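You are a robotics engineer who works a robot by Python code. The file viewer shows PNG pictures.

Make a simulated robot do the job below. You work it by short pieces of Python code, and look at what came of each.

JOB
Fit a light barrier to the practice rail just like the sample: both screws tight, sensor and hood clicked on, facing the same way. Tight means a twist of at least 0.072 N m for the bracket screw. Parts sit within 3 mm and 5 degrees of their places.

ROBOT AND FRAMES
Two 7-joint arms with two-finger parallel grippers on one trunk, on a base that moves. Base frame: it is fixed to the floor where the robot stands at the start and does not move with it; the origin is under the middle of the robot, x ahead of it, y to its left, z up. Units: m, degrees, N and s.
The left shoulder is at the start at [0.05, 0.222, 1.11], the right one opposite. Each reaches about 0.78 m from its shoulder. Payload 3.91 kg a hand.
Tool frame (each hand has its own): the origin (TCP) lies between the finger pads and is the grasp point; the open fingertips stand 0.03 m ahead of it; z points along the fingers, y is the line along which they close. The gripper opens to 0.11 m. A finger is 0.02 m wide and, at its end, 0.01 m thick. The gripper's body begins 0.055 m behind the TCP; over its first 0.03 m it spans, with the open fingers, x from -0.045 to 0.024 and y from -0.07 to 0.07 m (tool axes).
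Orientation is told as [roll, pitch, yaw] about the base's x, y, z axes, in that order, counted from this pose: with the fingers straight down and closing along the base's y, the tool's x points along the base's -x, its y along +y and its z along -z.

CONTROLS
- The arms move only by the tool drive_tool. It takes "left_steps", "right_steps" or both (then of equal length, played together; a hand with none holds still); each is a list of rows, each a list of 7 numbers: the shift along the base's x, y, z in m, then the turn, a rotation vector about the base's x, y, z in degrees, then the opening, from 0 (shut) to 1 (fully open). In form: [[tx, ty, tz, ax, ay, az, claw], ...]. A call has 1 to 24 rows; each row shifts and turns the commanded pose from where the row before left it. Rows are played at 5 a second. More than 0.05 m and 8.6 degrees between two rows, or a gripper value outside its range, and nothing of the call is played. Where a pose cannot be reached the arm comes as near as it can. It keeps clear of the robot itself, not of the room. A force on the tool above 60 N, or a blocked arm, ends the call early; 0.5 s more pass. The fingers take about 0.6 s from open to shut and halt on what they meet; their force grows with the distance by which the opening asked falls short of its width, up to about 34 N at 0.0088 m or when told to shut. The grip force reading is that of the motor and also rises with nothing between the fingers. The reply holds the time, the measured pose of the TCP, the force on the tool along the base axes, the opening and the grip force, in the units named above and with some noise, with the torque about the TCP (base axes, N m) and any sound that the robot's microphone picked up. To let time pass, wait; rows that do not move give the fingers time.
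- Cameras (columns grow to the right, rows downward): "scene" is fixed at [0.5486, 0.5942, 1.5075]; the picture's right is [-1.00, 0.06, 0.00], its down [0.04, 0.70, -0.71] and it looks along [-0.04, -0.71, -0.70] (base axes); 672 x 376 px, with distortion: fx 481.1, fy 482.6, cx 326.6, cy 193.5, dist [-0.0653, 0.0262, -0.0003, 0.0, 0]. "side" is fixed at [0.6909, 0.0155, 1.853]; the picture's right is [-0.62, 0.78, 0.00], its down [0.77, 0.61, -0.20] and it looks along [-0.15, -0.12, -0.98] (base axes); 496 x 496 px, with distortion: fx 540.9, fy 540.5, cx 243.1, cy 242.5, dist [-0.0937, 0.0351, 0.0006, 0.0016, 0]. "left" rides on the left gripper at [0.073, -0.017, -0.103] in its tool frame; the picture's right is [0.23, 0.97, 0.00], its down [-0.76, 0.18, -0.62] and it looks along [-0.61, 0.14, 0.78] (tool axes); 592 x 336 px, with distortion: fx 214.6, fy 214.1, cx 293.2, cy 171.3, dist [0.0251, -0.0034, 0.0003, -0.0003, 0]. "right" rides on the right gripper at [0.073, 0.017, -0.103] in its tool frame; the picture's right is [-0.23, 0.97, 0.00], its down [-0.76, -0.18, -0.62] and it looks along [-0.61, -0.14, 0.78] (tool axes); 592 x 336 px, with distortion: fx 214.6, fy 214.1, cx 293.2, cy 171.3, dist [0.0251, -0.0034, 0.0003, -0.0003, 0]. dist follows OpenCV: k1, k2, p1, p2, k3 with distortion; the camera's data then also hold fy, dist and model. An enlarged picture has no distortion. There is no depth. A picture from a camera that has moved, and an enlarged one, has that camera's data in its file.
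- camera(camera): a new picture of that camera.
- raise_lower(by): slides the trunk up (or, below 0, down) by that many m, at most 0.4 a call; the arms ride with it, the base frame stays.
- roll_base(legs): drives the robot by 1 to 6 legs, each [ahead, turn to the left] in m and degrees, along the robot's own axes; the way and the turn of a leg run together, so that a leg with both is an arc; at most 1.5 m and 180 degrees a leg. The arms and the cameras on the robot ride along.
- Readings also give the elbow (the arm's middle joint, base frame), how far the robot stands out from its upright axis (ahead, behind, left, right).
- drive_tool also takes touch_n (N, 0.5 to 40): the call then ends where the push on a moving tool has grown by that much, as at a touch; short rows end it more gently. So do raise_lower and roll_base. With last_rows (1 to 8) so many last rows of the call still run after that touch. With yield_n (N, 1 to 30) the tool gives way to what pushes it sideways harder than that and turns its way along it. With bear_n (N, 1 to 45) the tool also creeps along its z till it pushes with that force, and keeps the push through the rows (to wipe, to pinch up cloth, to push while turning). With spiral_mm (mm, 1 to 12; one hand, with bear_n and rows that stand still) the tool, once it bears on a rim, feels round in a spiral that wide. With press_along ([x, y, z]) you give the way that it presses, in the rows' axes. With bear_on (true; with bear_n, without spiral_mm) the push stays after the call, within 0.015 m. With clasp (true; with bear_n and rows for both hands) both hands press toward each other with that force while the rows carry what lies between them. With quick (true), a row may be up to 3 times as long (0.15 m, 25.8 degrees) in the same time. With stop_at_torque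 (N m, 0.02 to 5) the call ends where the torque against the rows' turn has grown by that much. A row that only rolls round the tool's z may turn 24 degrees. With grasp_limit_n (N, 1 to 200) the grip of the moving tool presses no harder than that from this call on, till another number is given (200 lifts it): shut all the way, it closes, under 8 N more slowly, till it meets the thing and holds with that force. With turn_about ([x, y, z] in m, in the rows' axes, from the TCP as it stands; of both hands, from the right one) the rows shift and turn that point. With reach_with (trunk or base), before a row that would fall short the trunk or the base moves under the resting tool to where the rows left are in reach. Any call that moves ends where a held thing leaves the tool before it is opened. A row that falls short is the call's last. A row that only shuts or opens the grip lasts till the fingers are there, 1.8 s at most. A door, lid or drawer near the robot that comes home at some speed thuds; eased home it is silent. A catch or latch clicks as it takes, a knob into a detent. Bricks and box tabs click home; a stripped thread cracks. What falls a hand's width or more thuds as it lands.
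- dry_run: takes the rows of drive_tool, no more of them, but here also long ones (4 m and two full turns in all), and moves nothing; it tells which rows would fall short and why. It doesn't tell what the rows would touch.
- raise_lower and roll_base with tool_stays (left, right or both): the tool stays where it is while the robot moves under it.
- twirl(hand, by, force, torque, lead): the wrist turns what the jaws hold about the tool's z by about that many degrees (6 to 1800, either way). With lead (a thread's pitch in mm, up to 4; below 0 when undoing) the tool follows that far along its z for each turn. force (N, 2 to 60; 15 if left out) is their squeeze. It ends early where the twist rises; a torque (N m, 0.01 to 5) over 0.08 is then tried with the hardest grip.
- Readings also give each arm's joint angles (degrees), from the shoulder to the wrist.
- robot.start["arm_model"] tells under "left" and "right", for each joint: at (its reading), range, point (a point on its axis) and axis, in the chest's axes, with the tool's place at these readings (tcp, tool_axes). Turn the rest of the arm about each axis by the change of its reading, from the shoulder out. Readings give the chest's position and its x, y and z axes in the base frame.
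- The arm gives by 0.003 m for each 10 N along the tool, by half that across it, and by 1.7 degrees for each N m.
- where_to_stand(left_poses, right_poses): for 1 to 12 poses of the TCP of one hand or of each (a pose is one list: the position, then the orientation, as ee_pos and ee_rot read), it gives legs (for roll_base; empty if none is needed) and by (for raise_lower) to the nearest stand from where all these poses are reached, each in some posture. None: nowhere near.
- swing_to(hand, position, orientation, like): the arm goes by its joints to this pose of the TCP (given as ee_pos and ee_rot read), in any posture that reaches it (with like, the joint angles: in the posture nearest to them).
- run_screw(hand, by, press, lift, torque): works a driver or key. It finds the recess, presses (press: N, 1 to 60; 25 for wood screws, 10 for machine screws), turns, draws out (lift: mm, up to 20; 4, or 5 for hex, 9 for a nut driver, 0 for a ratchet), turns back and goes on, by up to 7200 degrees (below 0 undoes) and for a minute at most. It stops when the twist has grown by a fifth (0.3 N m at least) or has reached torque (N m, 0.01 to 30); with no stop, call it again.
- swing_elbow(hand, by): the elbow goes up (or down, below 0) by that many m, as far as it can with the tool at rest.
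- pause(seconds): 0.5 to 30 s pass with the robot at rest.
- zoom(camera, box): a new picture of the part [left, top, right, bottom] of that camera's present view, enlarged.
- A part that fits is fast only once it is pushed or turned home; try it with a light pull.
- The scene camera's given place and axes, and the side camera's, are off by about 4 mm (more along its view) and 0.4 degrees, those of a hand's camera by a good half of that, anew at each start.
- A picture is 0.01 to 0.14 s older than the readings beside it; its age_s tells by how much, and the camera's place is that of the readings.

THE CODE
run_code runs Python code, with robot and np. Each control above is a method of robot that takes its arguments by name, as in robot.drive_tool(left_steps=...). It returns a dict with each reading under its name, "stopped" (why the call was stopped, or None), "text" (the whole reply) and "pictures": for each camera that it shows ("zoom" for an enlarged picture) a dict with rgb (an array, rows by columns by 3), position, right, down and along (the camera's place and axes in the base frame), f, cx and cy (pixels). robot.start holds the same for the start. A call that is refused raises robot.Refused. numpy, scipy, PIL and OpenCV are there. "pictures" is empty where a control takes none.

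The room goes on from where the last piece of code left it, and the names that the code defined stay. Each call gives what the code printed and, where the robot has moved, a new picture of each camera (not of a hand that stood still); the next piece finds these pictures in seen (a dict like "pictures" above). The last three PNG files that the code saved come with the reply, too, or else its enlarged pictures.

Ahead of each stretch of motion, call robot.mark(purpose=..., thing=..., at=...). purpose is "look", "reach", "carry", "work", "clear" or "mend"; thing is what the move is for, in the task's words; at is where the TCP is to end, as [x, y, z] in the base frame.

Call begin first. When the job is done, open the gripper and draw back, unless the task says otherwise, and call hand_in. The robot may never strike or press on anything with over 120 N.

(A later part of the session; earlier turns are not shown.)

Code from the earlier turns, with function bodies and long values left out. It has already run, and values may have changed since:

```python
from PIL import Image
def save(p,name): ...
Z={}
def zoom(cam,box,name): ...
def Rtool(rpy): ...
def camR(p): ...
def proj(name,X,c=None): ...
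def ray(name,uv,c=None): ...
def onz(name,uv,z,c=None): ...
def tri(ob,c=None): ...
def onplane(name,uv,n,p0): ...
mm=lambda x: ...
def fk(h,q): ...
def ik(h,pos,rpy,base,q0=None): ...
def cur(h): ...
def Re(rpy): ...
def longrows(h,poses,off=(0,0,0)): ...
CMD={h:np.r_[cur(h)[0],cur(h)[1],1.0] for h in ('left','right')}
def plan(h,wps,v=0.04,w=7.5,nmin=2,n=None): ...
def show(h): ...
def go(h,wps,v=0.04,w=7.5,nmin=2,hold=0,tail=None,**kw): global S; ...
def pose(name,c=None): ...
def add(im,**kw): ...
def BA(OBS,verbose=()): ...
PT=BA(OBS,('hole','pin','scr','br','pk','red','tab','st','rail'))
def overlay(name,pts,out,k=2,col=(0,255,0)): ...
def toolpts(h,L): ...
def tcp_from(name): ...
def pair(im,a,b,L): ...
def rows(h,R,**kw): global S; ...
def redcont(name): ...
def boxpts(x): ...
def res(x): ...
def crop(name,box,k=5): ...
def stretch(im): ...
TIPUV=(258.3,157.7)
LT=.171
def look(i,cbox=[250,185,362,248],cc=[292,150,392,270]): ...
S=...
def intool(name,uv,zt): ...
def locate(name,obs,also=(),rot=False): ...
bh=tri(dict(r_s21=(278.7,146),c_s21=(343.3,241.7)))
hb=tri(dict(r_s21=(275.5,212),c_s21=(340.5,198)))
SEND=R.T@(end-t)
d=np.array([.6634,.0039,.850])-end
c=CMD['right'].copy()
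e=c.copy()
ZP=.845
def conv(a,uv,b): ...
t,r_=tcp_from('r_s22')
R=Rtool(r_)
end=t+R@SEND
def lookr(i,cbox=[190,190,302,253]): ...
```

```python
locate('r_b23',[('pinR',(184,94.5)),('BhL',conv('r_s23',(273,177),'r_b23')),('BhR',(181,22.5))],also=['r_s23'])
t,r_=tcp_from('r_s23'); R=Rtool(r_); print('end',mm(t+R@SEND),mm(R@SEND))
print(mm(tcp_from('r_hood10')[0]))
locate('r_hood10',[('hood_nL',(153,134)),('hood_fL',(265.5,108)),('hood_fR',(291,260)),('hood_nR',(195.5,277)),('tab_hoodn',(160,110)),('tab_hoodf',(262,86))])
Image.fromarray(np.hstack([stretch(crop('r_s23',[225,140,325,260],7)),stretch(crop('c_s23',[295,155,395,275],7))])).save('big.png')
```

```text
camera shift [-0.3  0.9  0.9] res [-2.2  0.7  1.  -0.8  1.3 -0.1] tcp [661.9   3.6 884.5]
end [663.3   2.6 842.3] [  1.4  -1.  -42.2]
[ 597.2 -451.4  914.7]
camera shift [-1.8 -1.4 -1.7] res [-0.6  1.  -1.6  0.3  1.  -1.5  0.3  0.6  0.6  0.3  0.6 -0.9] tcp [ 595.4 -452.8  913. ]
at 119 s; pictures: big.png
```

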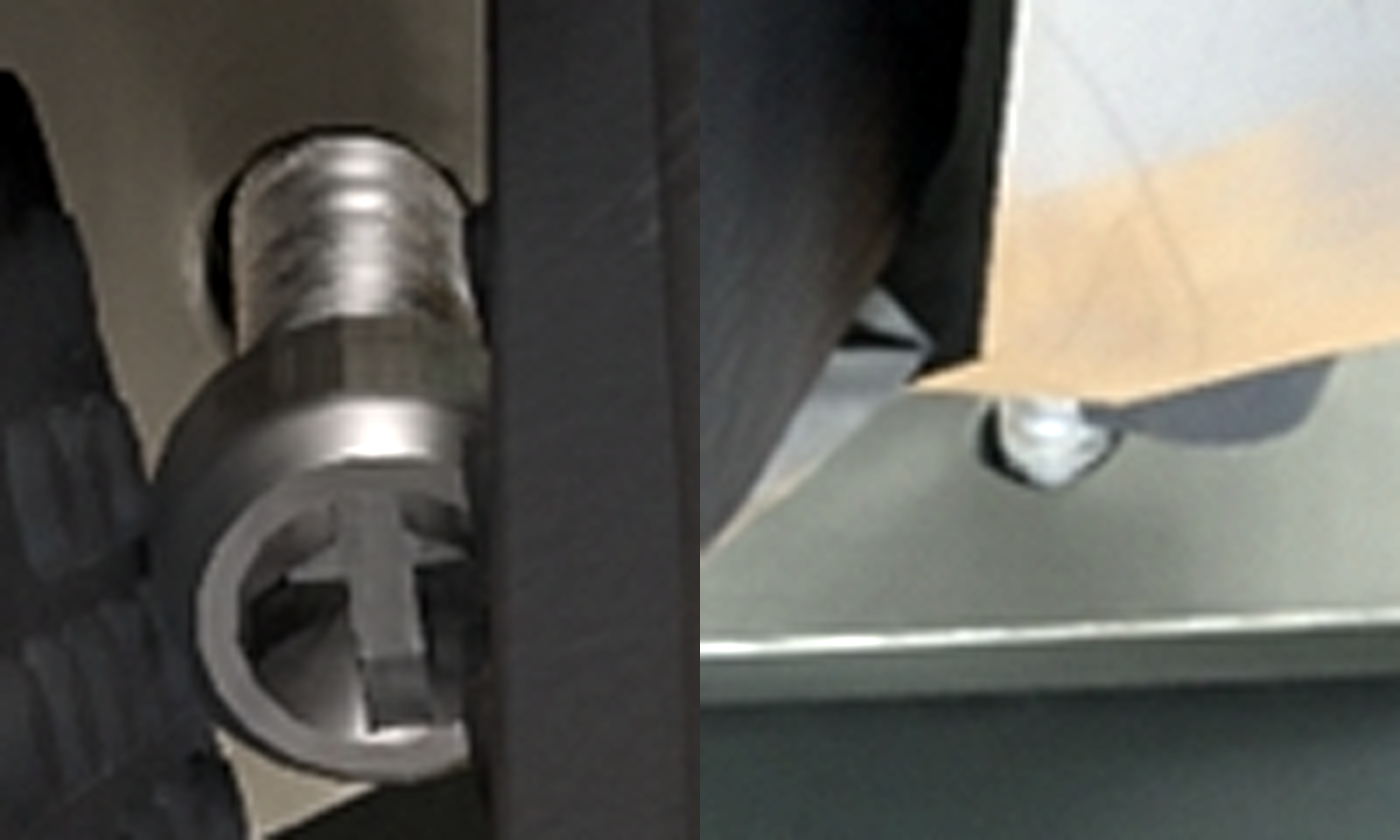

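```python
robot.mark(purpose='work',thing='first screw',at=[.6634,.004,.881])
rows('right',[[.0001,.0006,0,0,0,0,0],[0,0,0,0,0,0,0]]+[[0,0,0,0,0,-15,0]]*6,bear_n=3,turn_about=[.0009,-.0004,0])
lookr(24)
```

```text
t 121.5 stopped None | right [0.6634, 0.0049, 0.8755] [0.3, 0.0, -15.2] F [-2.1, 2.5, 0.6] T [0.06, 0.04, 0.0] gap 0.0078 34.4 q [69.0, 15.4, -97.7, 103.8, -113.1, 82.2, -73.3]
    right joints allow a turn about the tool's z of: [270.0, -100.0]
(array([0.66323571, 0.004653  , 0.87621806]), array([  0.32580801,  -0.08863982, -15.13571108])) None
at 122 s; pictures: scene, right, side, r_s24.png, r_b24.png, c_s24.png
```

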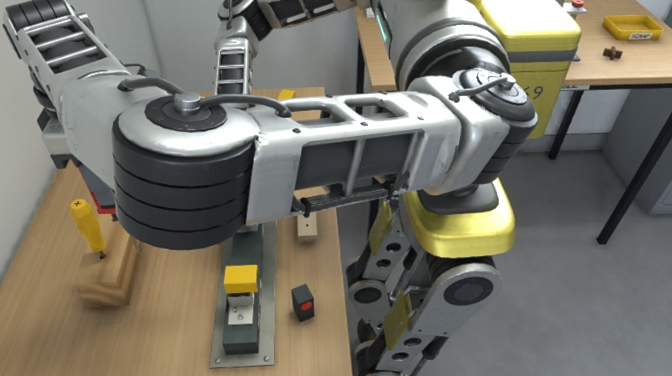

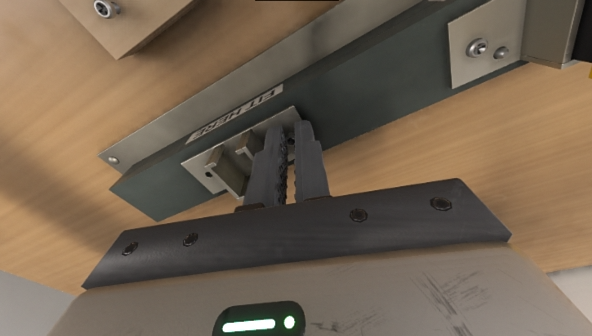

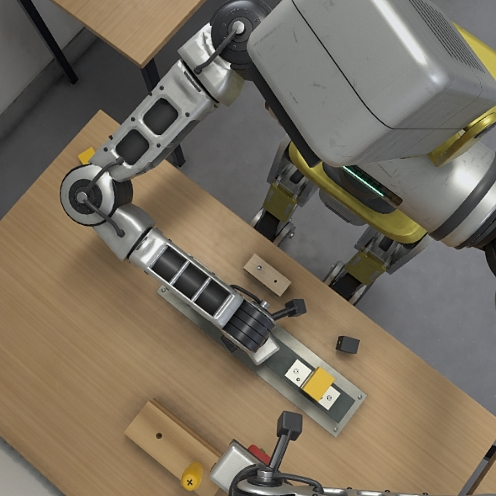

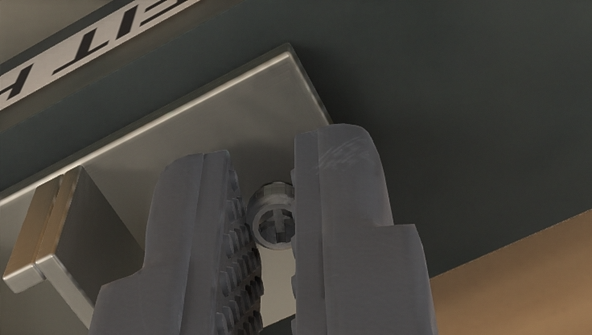

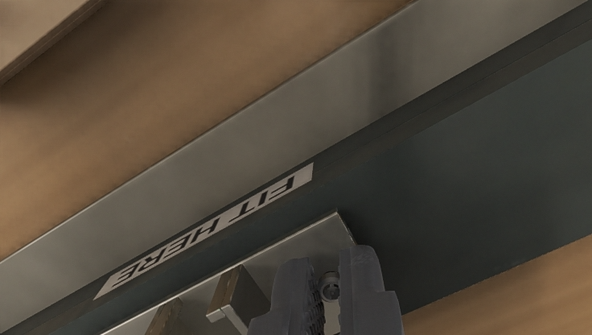

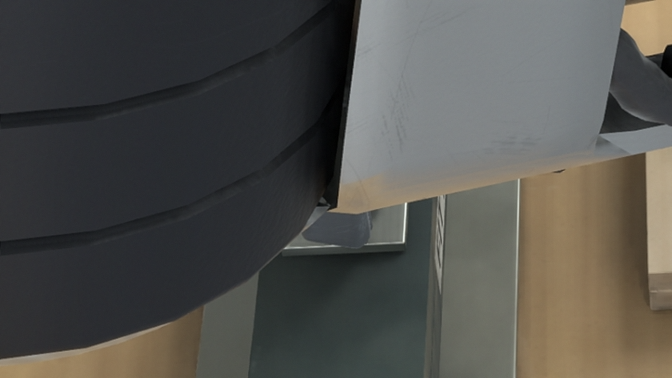

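```python
CMD['right']=np.array([.6635,.0044,.876,.1,-.1,-15.2,.112])
R,Q=plan('right',[[.6635,.0046,.90,0,0,-15.2,.112],[.64,-.002,.925,0,0,-32,.17],[.575,-.042,.915,0,0,-74,.21],[.5545,-.0535,.885,0,0,-90,.21]],v=.025,w=8)
R=[[0,0,0,0,0,0,.112]]+R
r=robot.dry_run(right_steps=R); print(len(R),r['text'])
if r['text'].startswith('every row'):
    robot.mark(purpose='reach',thing='second screw',at=[.5545,-.0535,.8545])
    S=robot.drive_tool(right_steps=R); CMD['right']=Q[-1].copy(); show('right')
    zoom('right',[235,80,355,148],'r_s25'); print(tcp_from('r_s25'))
    zoom('right',[215,10,355,160],'r_b25')
    zoom('side',[188,276,272,360],'s_br25')
    print({n:np.round(proj('r_b25',PT[n]),1).tolist() for n in PT if n.startswith(('blk','scr'))})
```

```text
15 every row is in reach
t 125.2 stopped None | right [0.5551, -0.0548, 0.8861] [-0.3, 0.0, -89.9] F [0.3, -0.2, 0.1] T [0.01, 0.04, -0.01] gap 0.0227 0.0 q [56.5, 26.9, -95.0, 130.4, -125.6, 94.2, 13.4]
    right joints allow a turn about the tool's z of: [180.0, -230.0]
(array([ 0.55589749, -0.05332934,  0.88586334]), array([ -0.11914052,  -0.10016145, -89.83436288]))
{'scrR': [308.3, 248.5], 'scrL': [278.5, 130.8], 'blk_nR': [280.5, 300.1], 'blk_fR': [365.9, 283.2], 'blk_nL': [201.6, 48.6], 'blk_fL': [318.3, 16.2]}
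at 125 s; pictures: scene, right, side, r_s25.png, r_b25.png, s_br25.png
```

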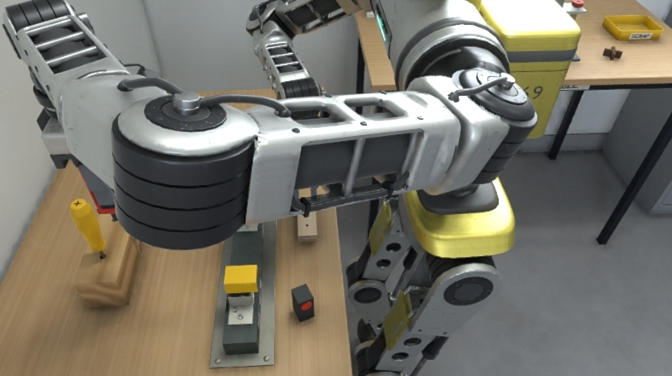

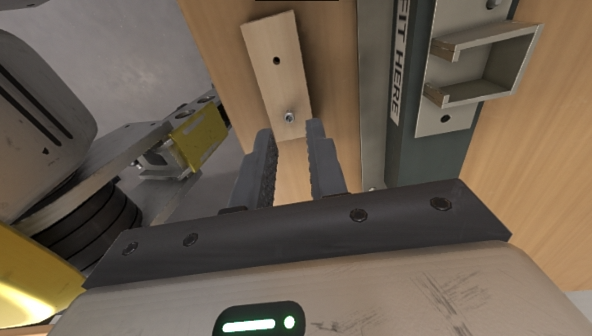

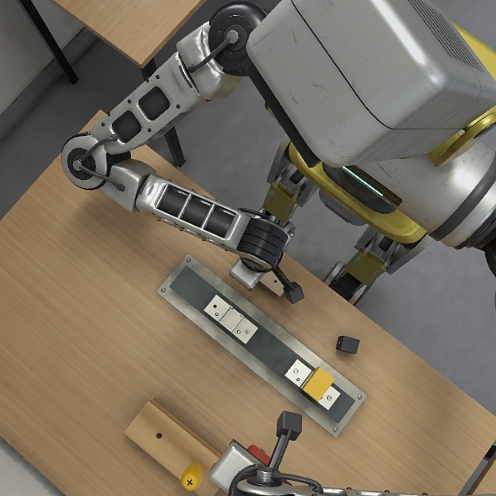

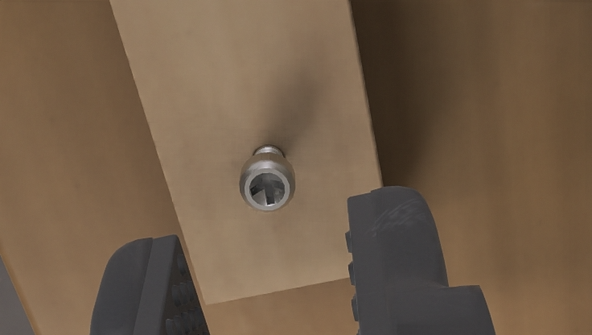

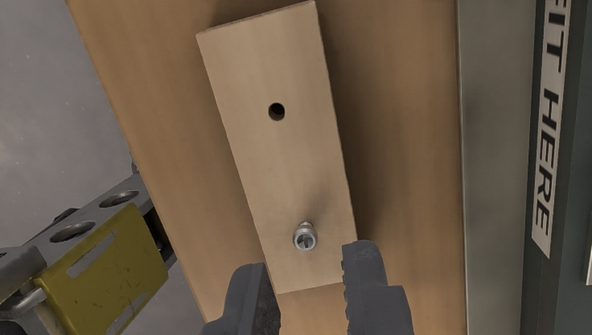

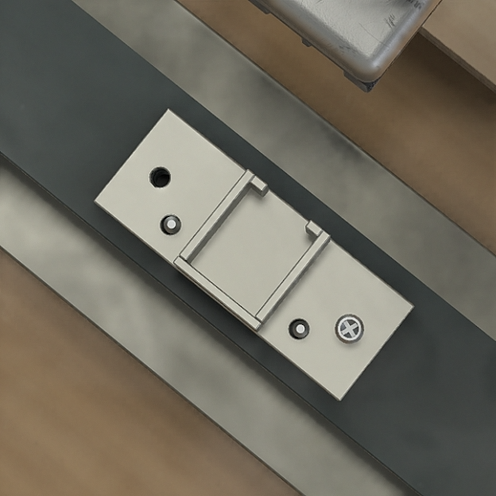

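```python
PT['bhL']=bh
locate('r_b25',[('blk_nL',(195.5,35)),('blk_fL',(314.5,1.5)),('blk_nR',conv('r_s25',(205.5,304.5),'r_b25')),('bhL',(277,112))],also=['r_s25'])
t,r_=tcp_from('r_s25'); R=Rtool(r_)
sc=tri(dict(r_s25=(267,189),r_b21=(264.5,157),r_b19=(250.5,141.5))); print(mm(sc),mm(R.T@(sc-t)))
d=sc-(t+R@np.array([.0009,-.001,.022])); print(mm(d))
if np.linalg.norm(d[:2])<.005 and -.034<d[2]<-.026:
    c=CMD['right'].copy(); c[:3]+=d; c[6]=.175; c[3]+=.15
    go('right',[c],v=.015,tail=[[0,0,0,0,0,0,.175],[0,0,0,0,0,0,0.0],[0,0,0,0,0,0,0.0]])
    lookr(26,[250,185,362,248])
```

```text
camera shift [ 0.3 -3.6 -0.9] res [ 0.1  0.2 -0.1  0.2  0.3  0.2 -0.1 -0.5] tcp [556.2 -56.9 885. ]
[553.7 -53.8 831. ] [ 3.2 -2.4 53.9]
[ -1.5   2.2 -31.9]
t 127.1 stopped None | right [0.5538, -0.052, 0.8539] [0.2, -0.2, -89.7] F [0.6, -0.7, 1.1] T [-0.02, 0.01, -0.01] gap 0.0079 33.8 q [53.7, 26.4, -98.4, 126.5, -130.8, 90.8, 12.1]
    right joints allow a turn about the tool's z of: [190.0, -220.0]
(array([ 0.55363066, -0.05127172,  0.85321479]), array([  0.30936341,  -0.16064137, -89.70756376])) [-0.25, 0.24, 0.32]
at 127 s; pictures: scene, right, side, r_s26.png, r_b26.png, c_s26.png
```

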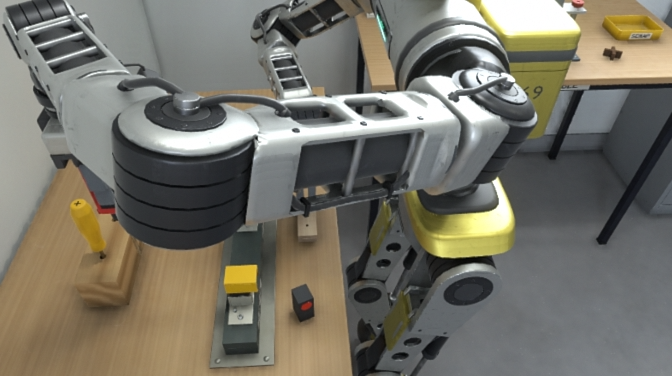

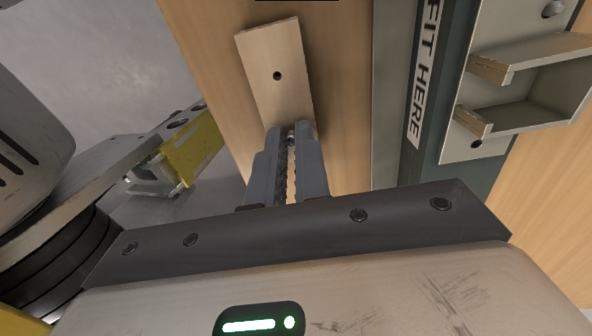

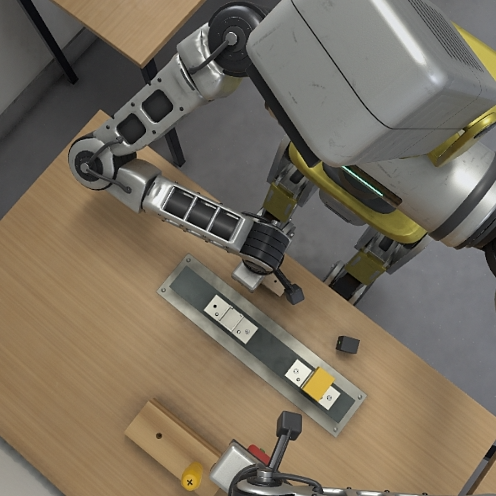

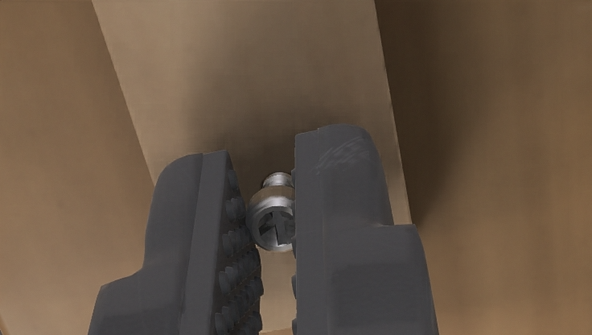

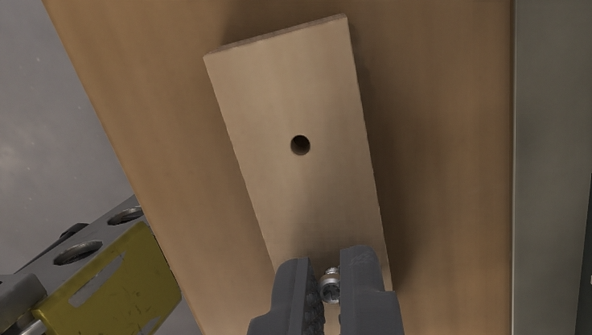

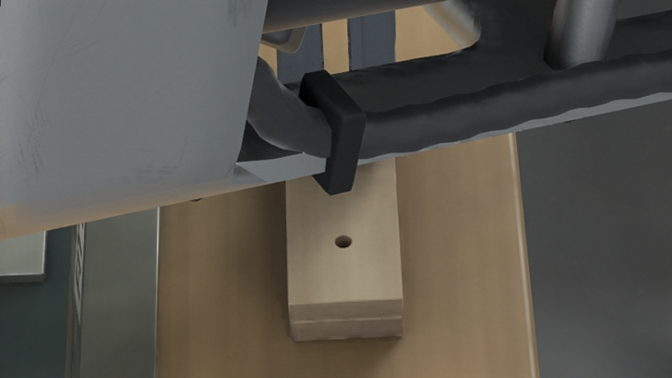

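```python
c=CMD['right'].copy(); c1=c.copy(); c1[2]+=.014
R1=[[0,0,z,0,0,0,0] for z in (.003,.005,.006)]
CMD['right']=c1; e=c.copy(); e[:3]+=[.1095,-.0181,.039]
R2,Q=plan('right',[[c[0]+.015,c[1]-.005,.895,*c[3:]],[e[0]-.03,e[1]+.001,.908,*c[3:]],e],v=.025)
robot.mark(purpose='carry',thing='second screw',at=[.6632,-.0715,.876])
S=robot.drive_tool(right_steps=R1+R2); CMD['right']=Q[-1].copy(); show('right')
lookr(27)
print({n:np.round(proj('r_b27',PT[n]),1).tolist() for n in PT if n.startswith(('Bh','pin'))})
Image.fromarray(stretch(crop('r_s27',[150,80,420,270],5))).save('big.png')
```

```text
t 129.6 stopped None | right [0.6634, -0.0696, 0.8927] [0.2, -0.2, -89.7] F [0.1, -0.6, -0.9] T [0.0, 0.0, 0.0] gap 0.0079 34.1 q [62.7, 30.4, -88.2, 114.9, -116.6, 89.0, -5.9]
    right joints allow a turn about the tool's z of: [200.0, -170.0]
(array([ 0.66413269, -0.07060891,  0.89111421]), array([  0.25068412,  -0.06869589, -89.70095421])) None
{'pinR': [353.6, 228.5], 'pinL': [314.3, 38.2], 'BhL': [266.9, -8.1], 'BhR': [334.5, 262.6]}
at 130 s; pictures: scene, right, side, r_b27.png, c_s27.png, big.png
```

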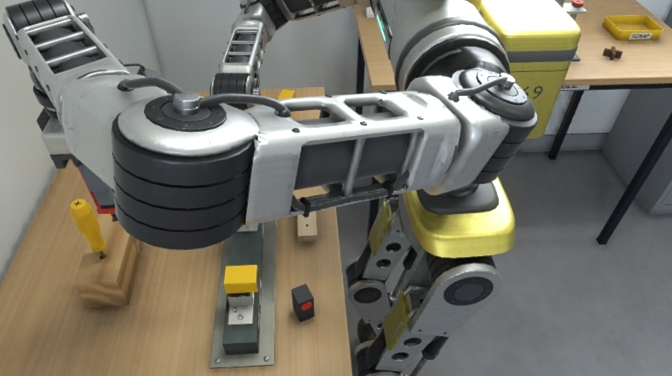

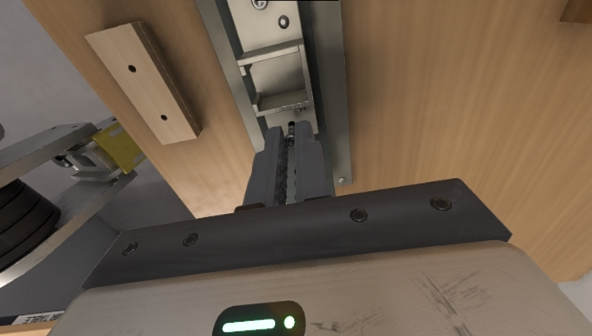

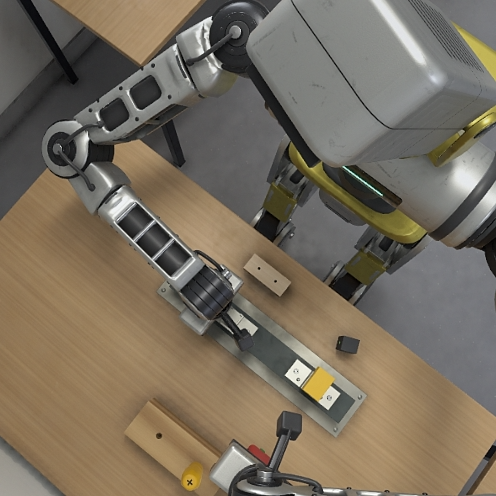

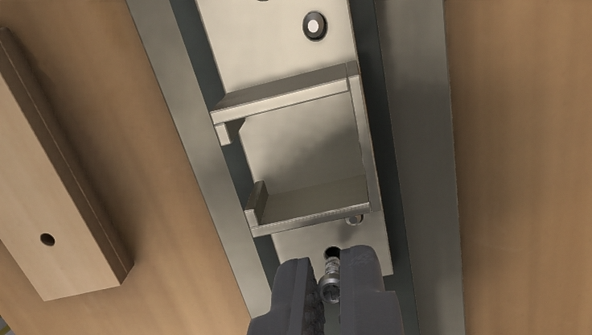

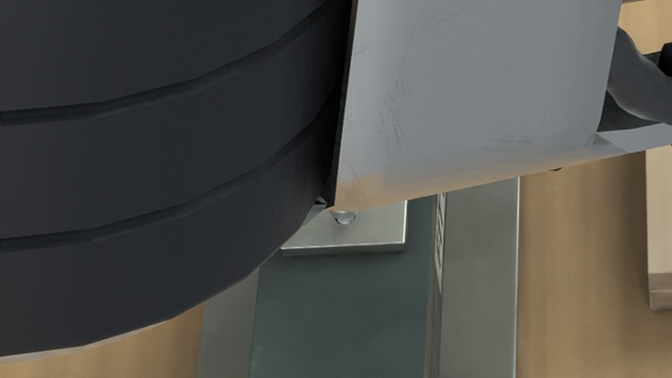

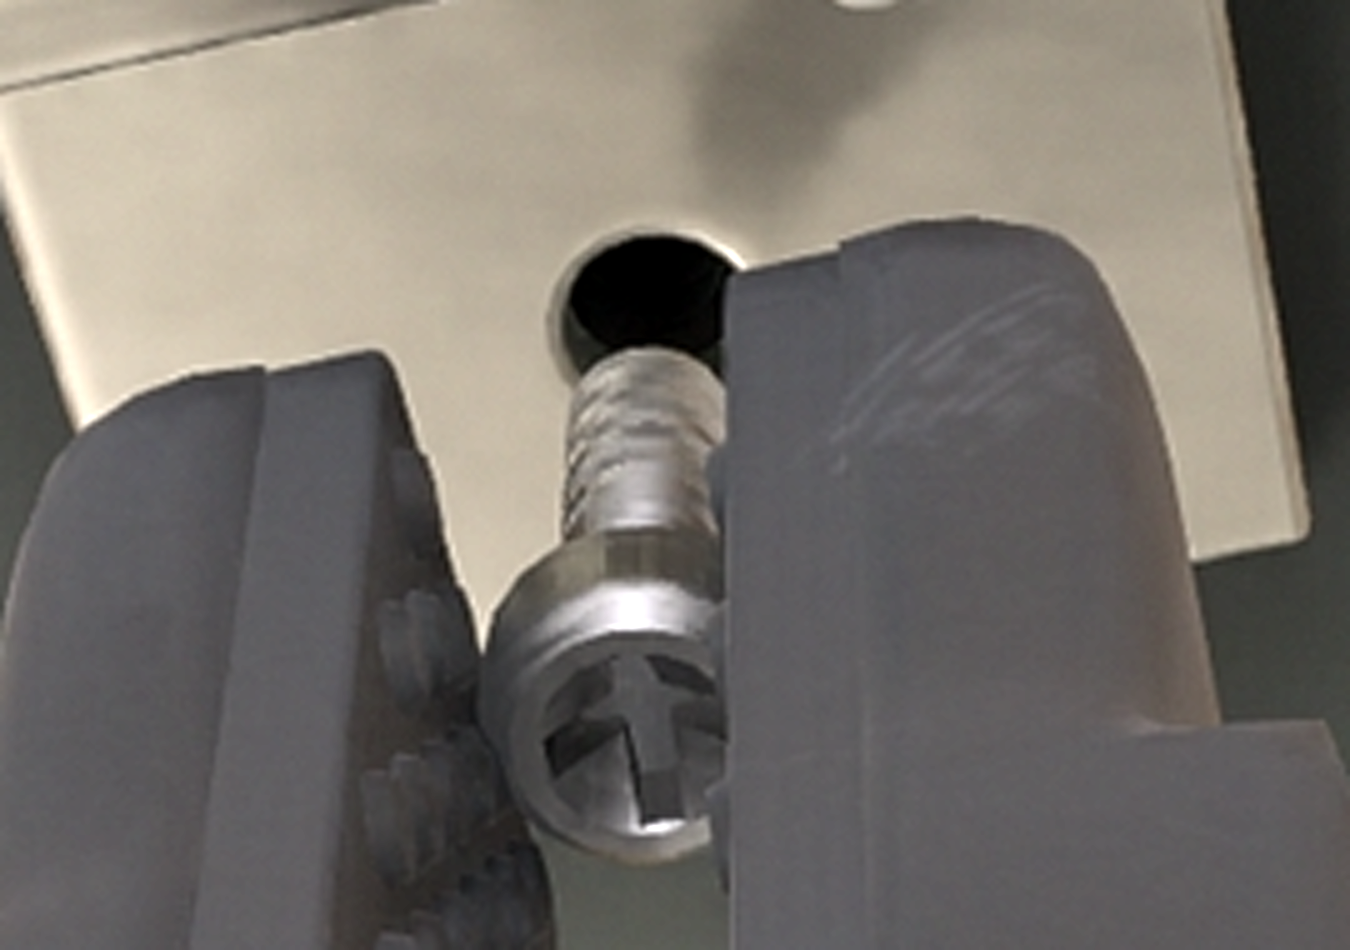

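```python
locate('r_b27',[('pinL',(312.5,26.5)),('BhR',conv('r_s27',(281,143.5),'r_b27')),('blk_nR',(44,301))],also=['r_s27'])
t,r_=tcp_from('r_s27'); R=Rtool(r_)
se=intool('r_s27',(279,161.7),.0423); end=t+R@se; h=onz('r_s27',(281,143.5),ZP)
tgt=h+(PT['holeR']-PT['BhR'])*.8
print(mm(se),'end',mm(end),'hole',mm(h),'target',mm(tgt)); d=tgt-end
if np.linalg.norm(d[:2])<.003:
    rows('right',[[float(d[0]),float(d[1]),-.003,0,0,0,0]]+[[0,0,-.002,0,0,0,0]]*2+[[0,0,-.0012,0,0,0,0]]*7,touch_n=4)
    lookr(28)
    Image.fromarray(stretch(crop('r_s28',[150,80,420,270],5))).save('big.png')
```

```text
camera shift [-0.1 -2.5  1.4] res [-0.3 -0.6 -0.3  0.5  0.9  0.5] tcp [664.1 -73.1 892.5]
[ 0.6 -1.  42.3] end [663.2 -72.6 850.2] hole [663.6 -72.2 845. ] target [663.4 -71.8 841.9]
t 130.8 stopped stopped in row 4 (right hand): the force on the tool changed by as much as was asked; the commanded pose now lies on the row's line, as far along as the tool got | right [0.6633, -0.0685, 0.8869] [0.2, -0.2, -89.7] F [-0.3, -0.5, 0.4] T [0.0, 0.04, -0.01] gap 0.0079 34.0 q [62.3, 30.0, -88.6, 114.2, -117.2, 88.5, -6.0]
    right joints allow a turn about the tool's z of: [200.0, -170.0]
    stopped in row 4 (right hand): the force on the tool changed by as much as was asked; the commanded pose now lies on the row's line, as far along as the tool got
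(array([ 0.66463205, -0.06856551,  0.88654157]), array([  0.16980098,  -0.15002566, -89.66652324])) None
at 131 s; pictures: scene, right, side, r_b28.png, c_s28.png, big.png
```

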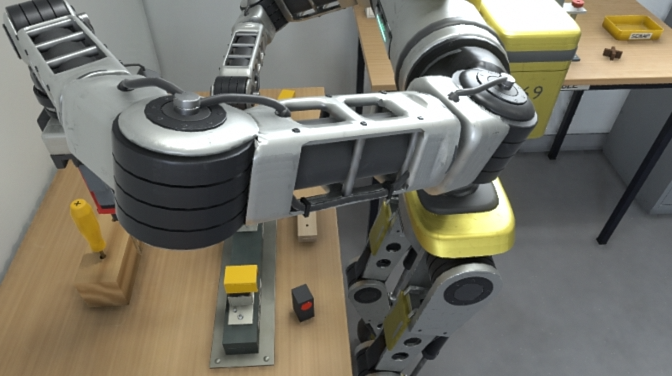

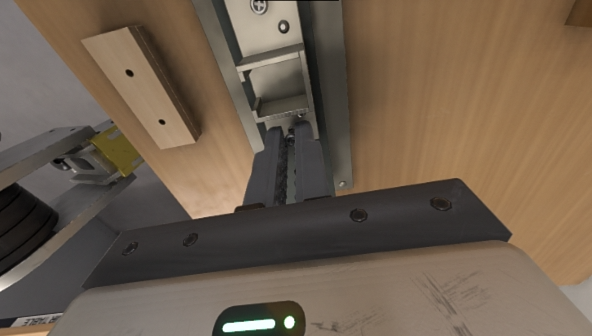

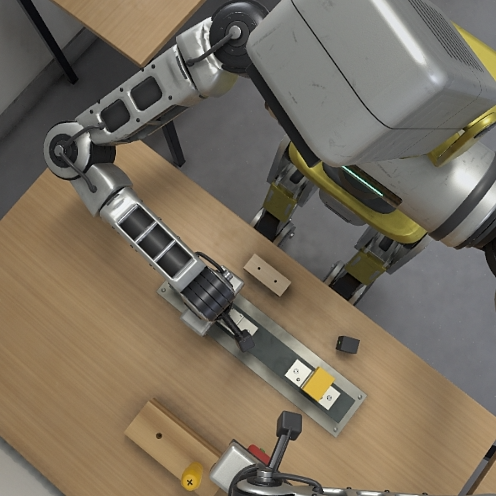

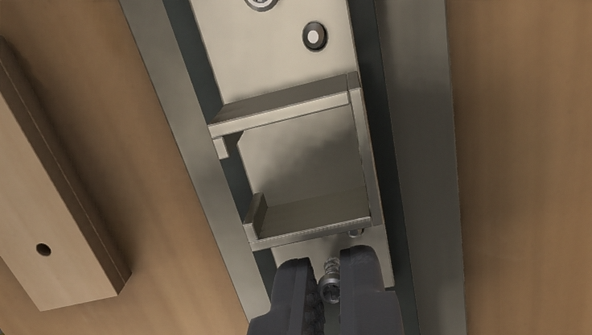

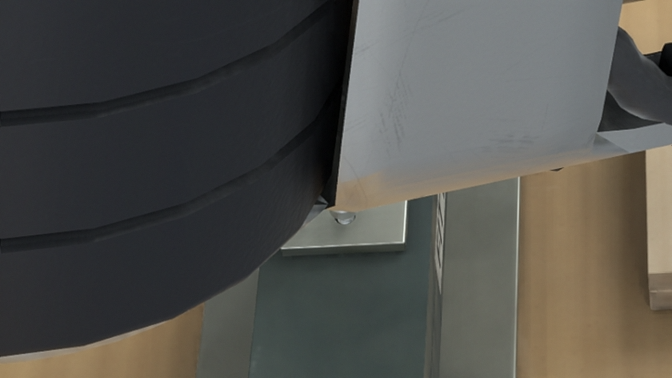

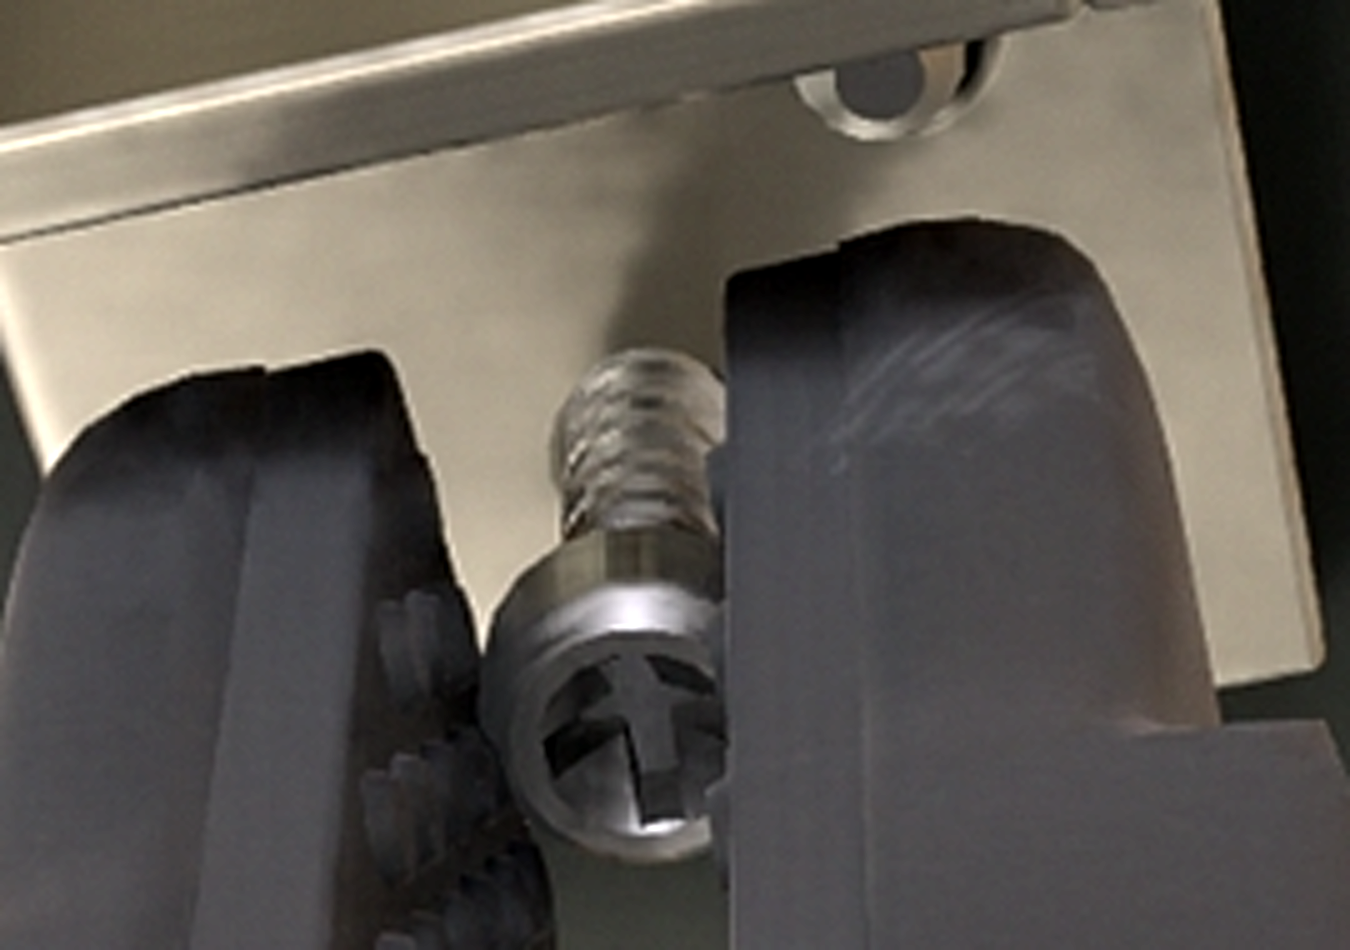

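```python
locate('r_b28',[('pinL',(313,37.5)),('pinR',conv('r_s28',(325.7,96.5),'r_b28')),('blk_nR',(40,311))],also=['r_s28'])
t,r_=tcp_from('r_s28'); print('end',mm(t+Rtool(r_)@se))
robot.mark(purpose='work',thing='second screw',at=[.6635,-.070,.876])
rows('right',[[.0001,-.0008,0,0,0,0,0]]+[[0,0,-.0012,0,0,0,0]]*9,touch_n=4)
lookr(29)
Image.fromarray(stretch(crop('r_s29',[150,80,420,270],5))).save('big.png')
```

```text
camera shift [-0.4 -2.7  0.3] res [-0.1 -0.6 -0.5  0.1  0.9  0.9] tcp [664.2 -71.2 886.8]
end [663.4 -70.7 844.5]
t 133.3 stopped None | right [0.6639, -0.0687, 0.8789] [0.2, -0.2, -89.7] F [0.2, 1.2, -0.2] T [-0.03, 0.0, 0.0] gap 0.0079 34.2 q [61.3, 30.1, -89.4, 113.4, -118.5, 87.3, -6.4]
    right joints allow a turn about the tool's z of: [200.0, -170.0]
(array([ 0.66325667, -0.06996682,  0.87776736]), array([  0.21189878,  -0.10153857, -89.70608968])) None
at 133 s; pictures: scene, right, side, r_b29.png, c_s29.png, big.png
```

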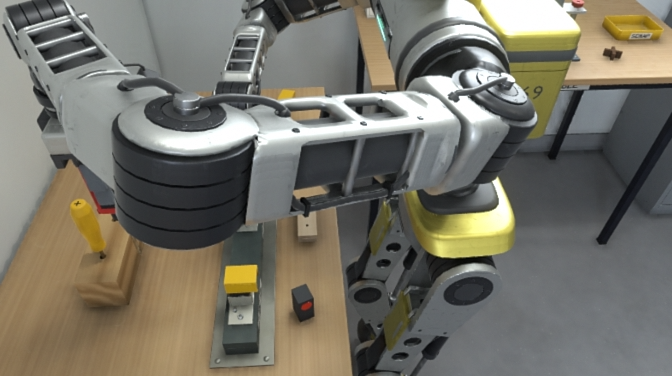

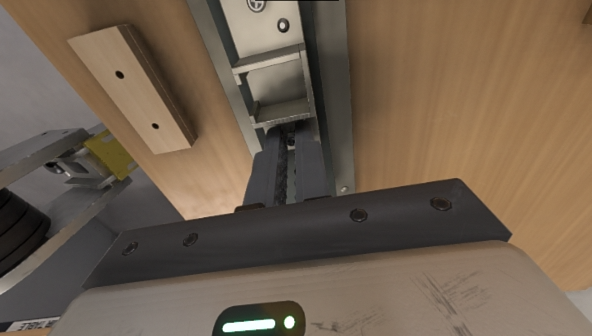

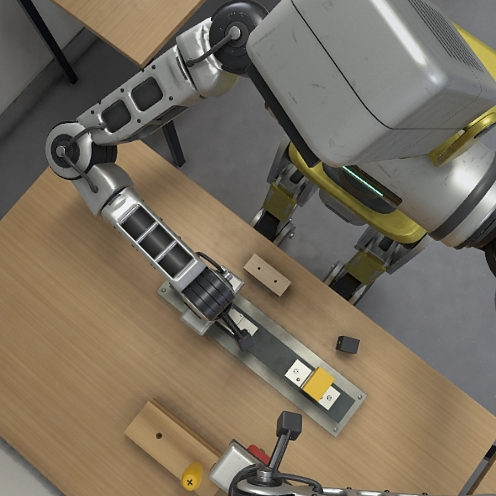

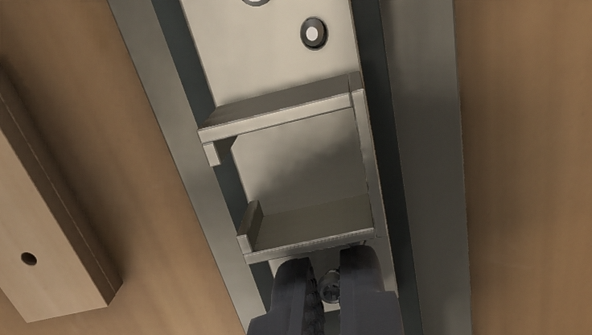

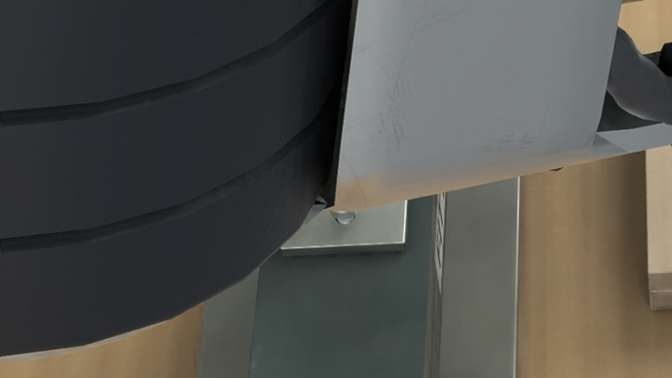

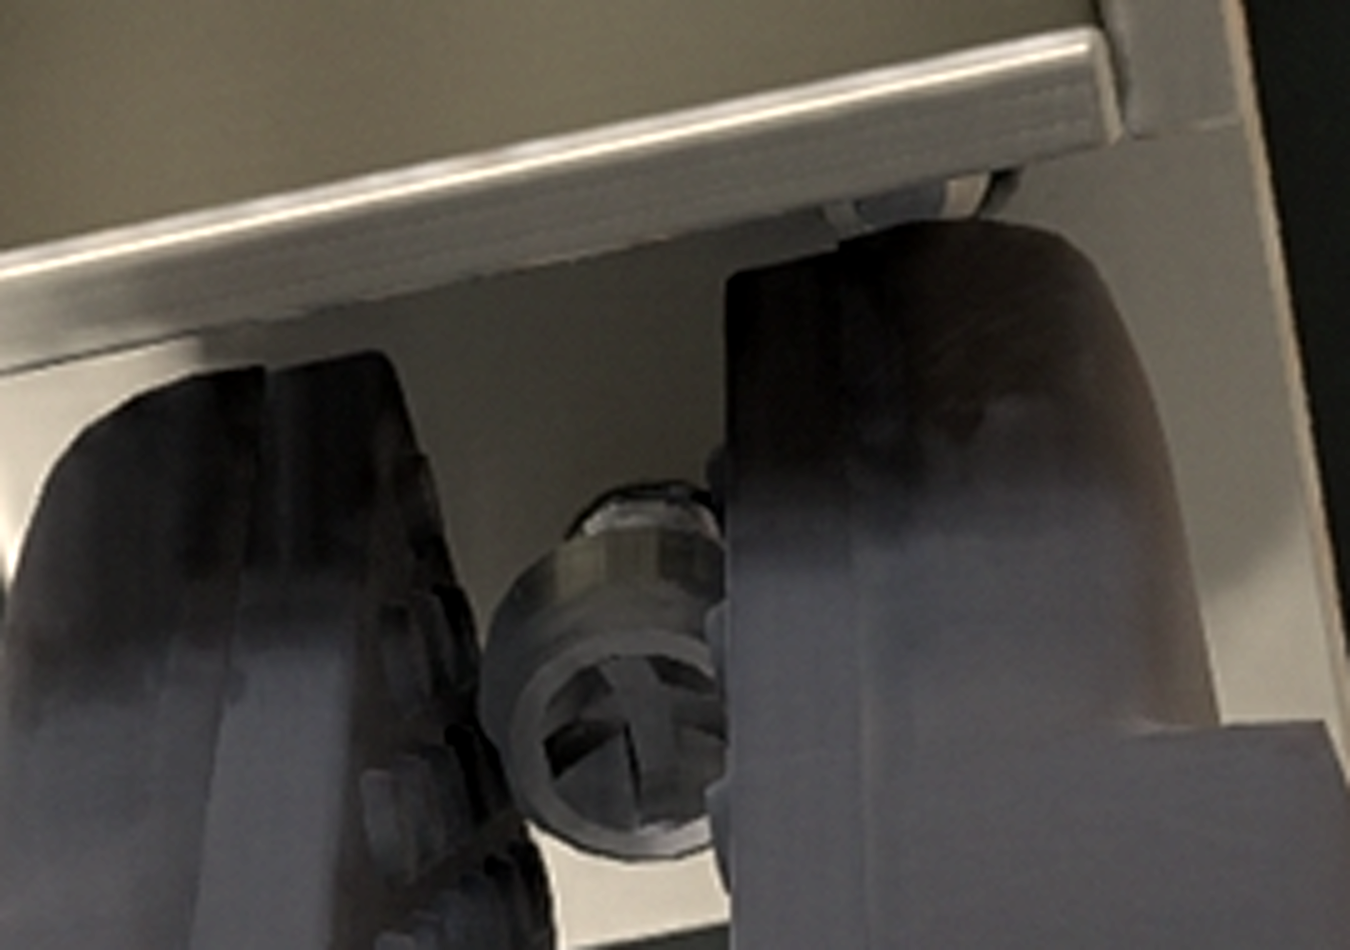

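```python
CMD['right']=np.array([.6636,-.0695,.878,.2,-.15,-89.7,.16])
RR,QR=plan('right',[[.6636,-.071,.90,.1,0,-90,.2],[.655,-.15,.93,0,0,-94,.3],[.615,-.37,.925,0,0,-104,.5],[.5955,-.4475,.89,0,0,-107.2,.52]],v=.04)
RR=[[0,0,0,0,0,0,.16]]+RR
RL,QL=plan('left',[[.70,.035,1.08,0.1,0,1,0],[.6625,.0048,1.036,0.2,0,1,0]],v=.035)
RL=[[0,0,0,0,0,0,0]]*(len(RR)-len(RL))+RL; print(len(RR),sum(1 for x in RL if any(x)))
r=robot.dry_run(left_steps=RL,right_steps=RR); print(r['text'])
if r['text'].startswith('every row'):
    robot.mark(purpose='carry',thing='electric driver',at=[.6625,.0048,1.03])
    S=robot.drive_tool(left_steps=RL,right_steps=RR); CMD['left']=QL[-1].copy(); CMD['right']=QR[-1].copy(); show('left'); show('right')
    look(30,[190,180,302,243],[295,195,395,315])
```

```text
13 8
every row is in reach
t 136.8 stopped None | left [0.6598, 0.0063, 1.0394] [-0.3, -0.1, 0.9] F [-0.3, -0.7, -3.1] T [0.0, 0.0, -0.02] gap 0.0418 34.4 q [106.1, 16.4, -103.5, 113.5, -79.1, 75.7, -85.4]
    left joints allow a turn about the tool's z of: [80.0, -310.0]
    right joints allow a turn about the tool's z of: [220.0, -120.0]
t 136.8 stopped None | right [0.5944, -0.4481, 0.8889] [-0.3, 0.1, -107.4] F [0.2, 0.2, 0.0] T [-0.01, -0.02, 0.0] gap 0.0581 0.1 q [52.2, 98.5, -85.6, 116.3, -100.5, 58.3, -51.4]
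    left joints allow a turn about the tool's z of: [80.0, -310.0]
    right joints allow a turn about the tool's z of: [220.0, -120.0]
(array([0.66207357, 0.00591412, 1.03724687]), array([-0.36892011, -0.27705372,  0.76330237])) meanF None
at 137 s; pictures: scene, right, left, side, l_tip30.png, c_tip30.png, big.png
```

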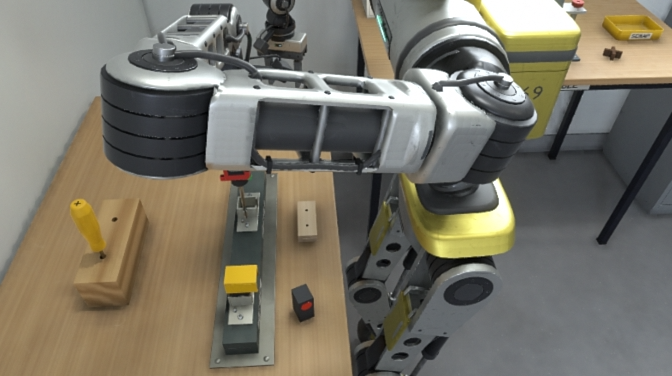

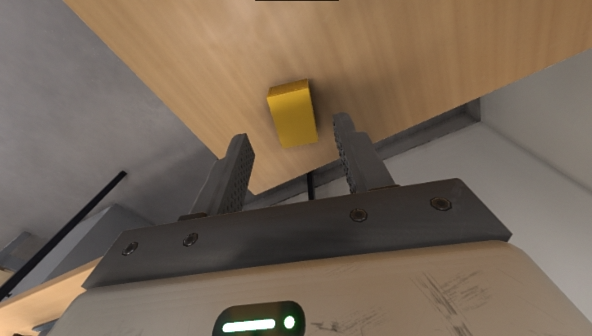

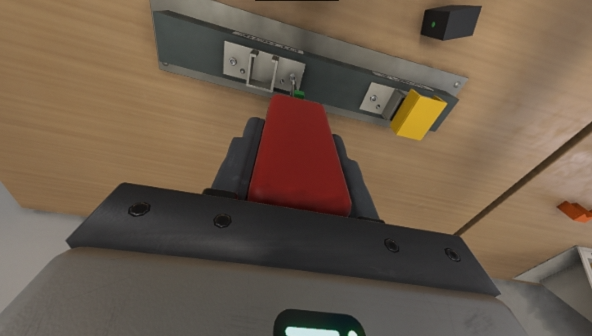

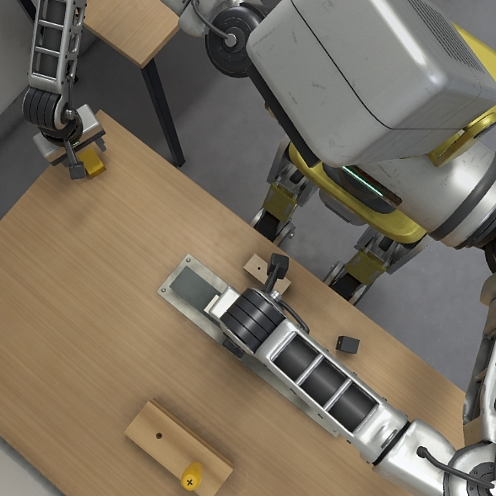

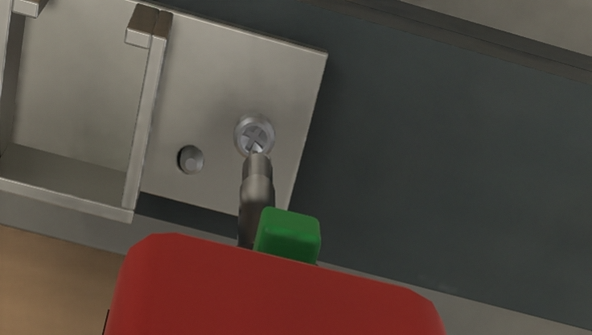

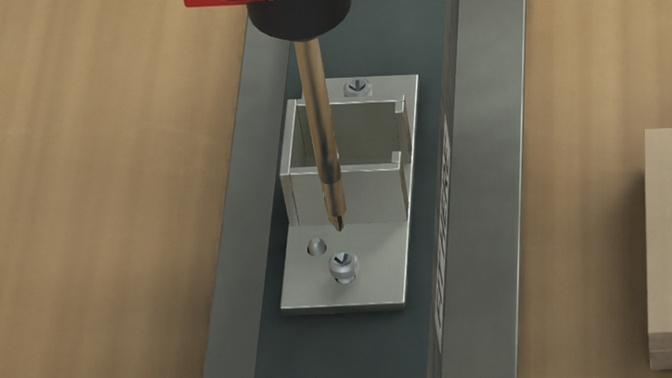

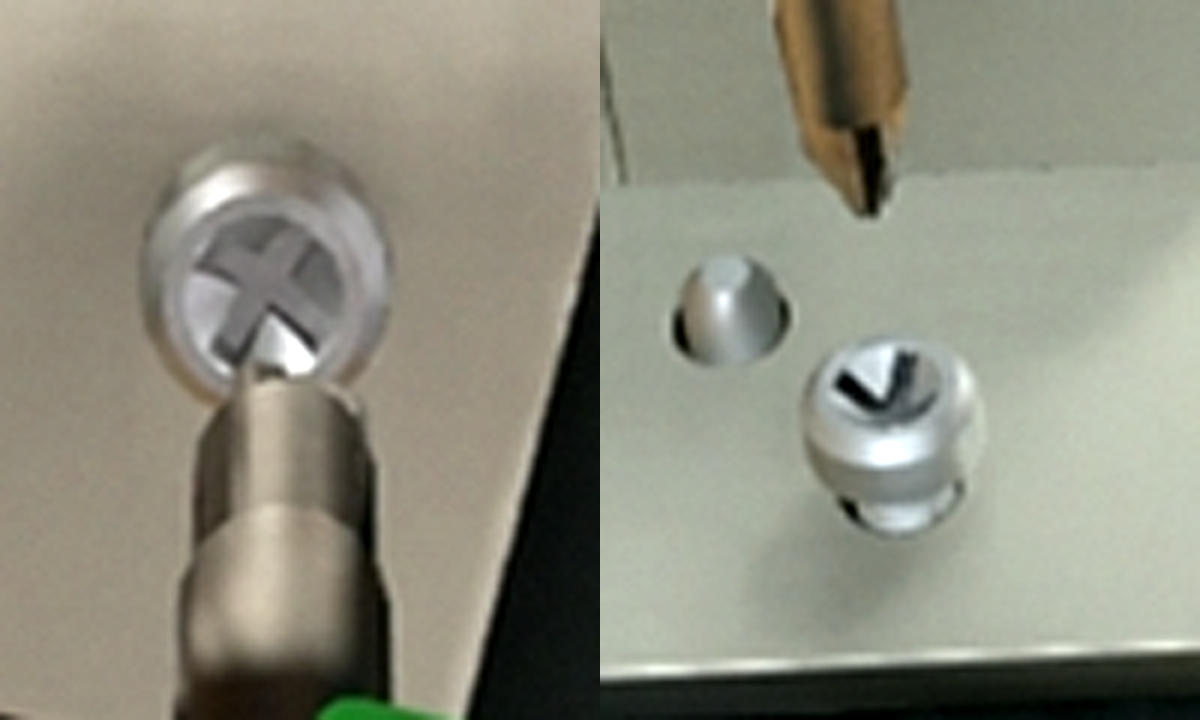

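```python
tip=tri(dict(l_tip30=TIPUV,c_tip30=(339.7,230))); scr=tri(dict(l_tip30=(254,139.5),c_tip30=(342.3,258.3)))
print(mm(tip),mm(scr),mm(tip-scr),mm(tri(dict(s_br25=(349.5,327.7),c_tip30=(342.3,258.3)))))
dr=np.array([.3,.1,0])
sh=np.cross(np.radians(dr),[0,0,-LT]); d=scr+[0,0,.005]-tip-sh; print(mm(sh),mm(d))
assert np.linalg.norm(d[:2])<.004 and -.014<d[2]<0
robot.mark(purpose='work',thing='first screw',at=[.6615,.005,1.017])
c=CMD['left'].copy(); c[:3]+=d; c[3:6]+=dr
go('left',[c],v=.01)
look(31,[190,180,302,243],[295,195,395,315])
```

```text
[663.3   3.8 866.5] [663.9   2.9 852.6] [-0.7  1.  13.9] [663.3   3.8 853.5]
[-0.3  0.9  0. ] [ 1.  -1.9 -8.9]
t 137.6 stopped None | left [0.6597, 0.0043, 1.0313] [0.2, 0.1, 0.9] F [0.5, -0.1, -3.0] T [-0.04, 0.02, -0.03] gap 0.0418 34.6 q [105.2, 15.4, -104.3, 112.9, -80.1, 75.4, -84.9]
    left joints allow a turn about the tool's z of: [80.0, -310.0]
(array([0.66063402, 0.00449114, 1.02908133]), array([ 0.06695492, -0.20464253,  0.75932815])) meanF None
at 138 s; pictures: scene, left, side, l_tip31.png, c_tip31.png, big.png
```

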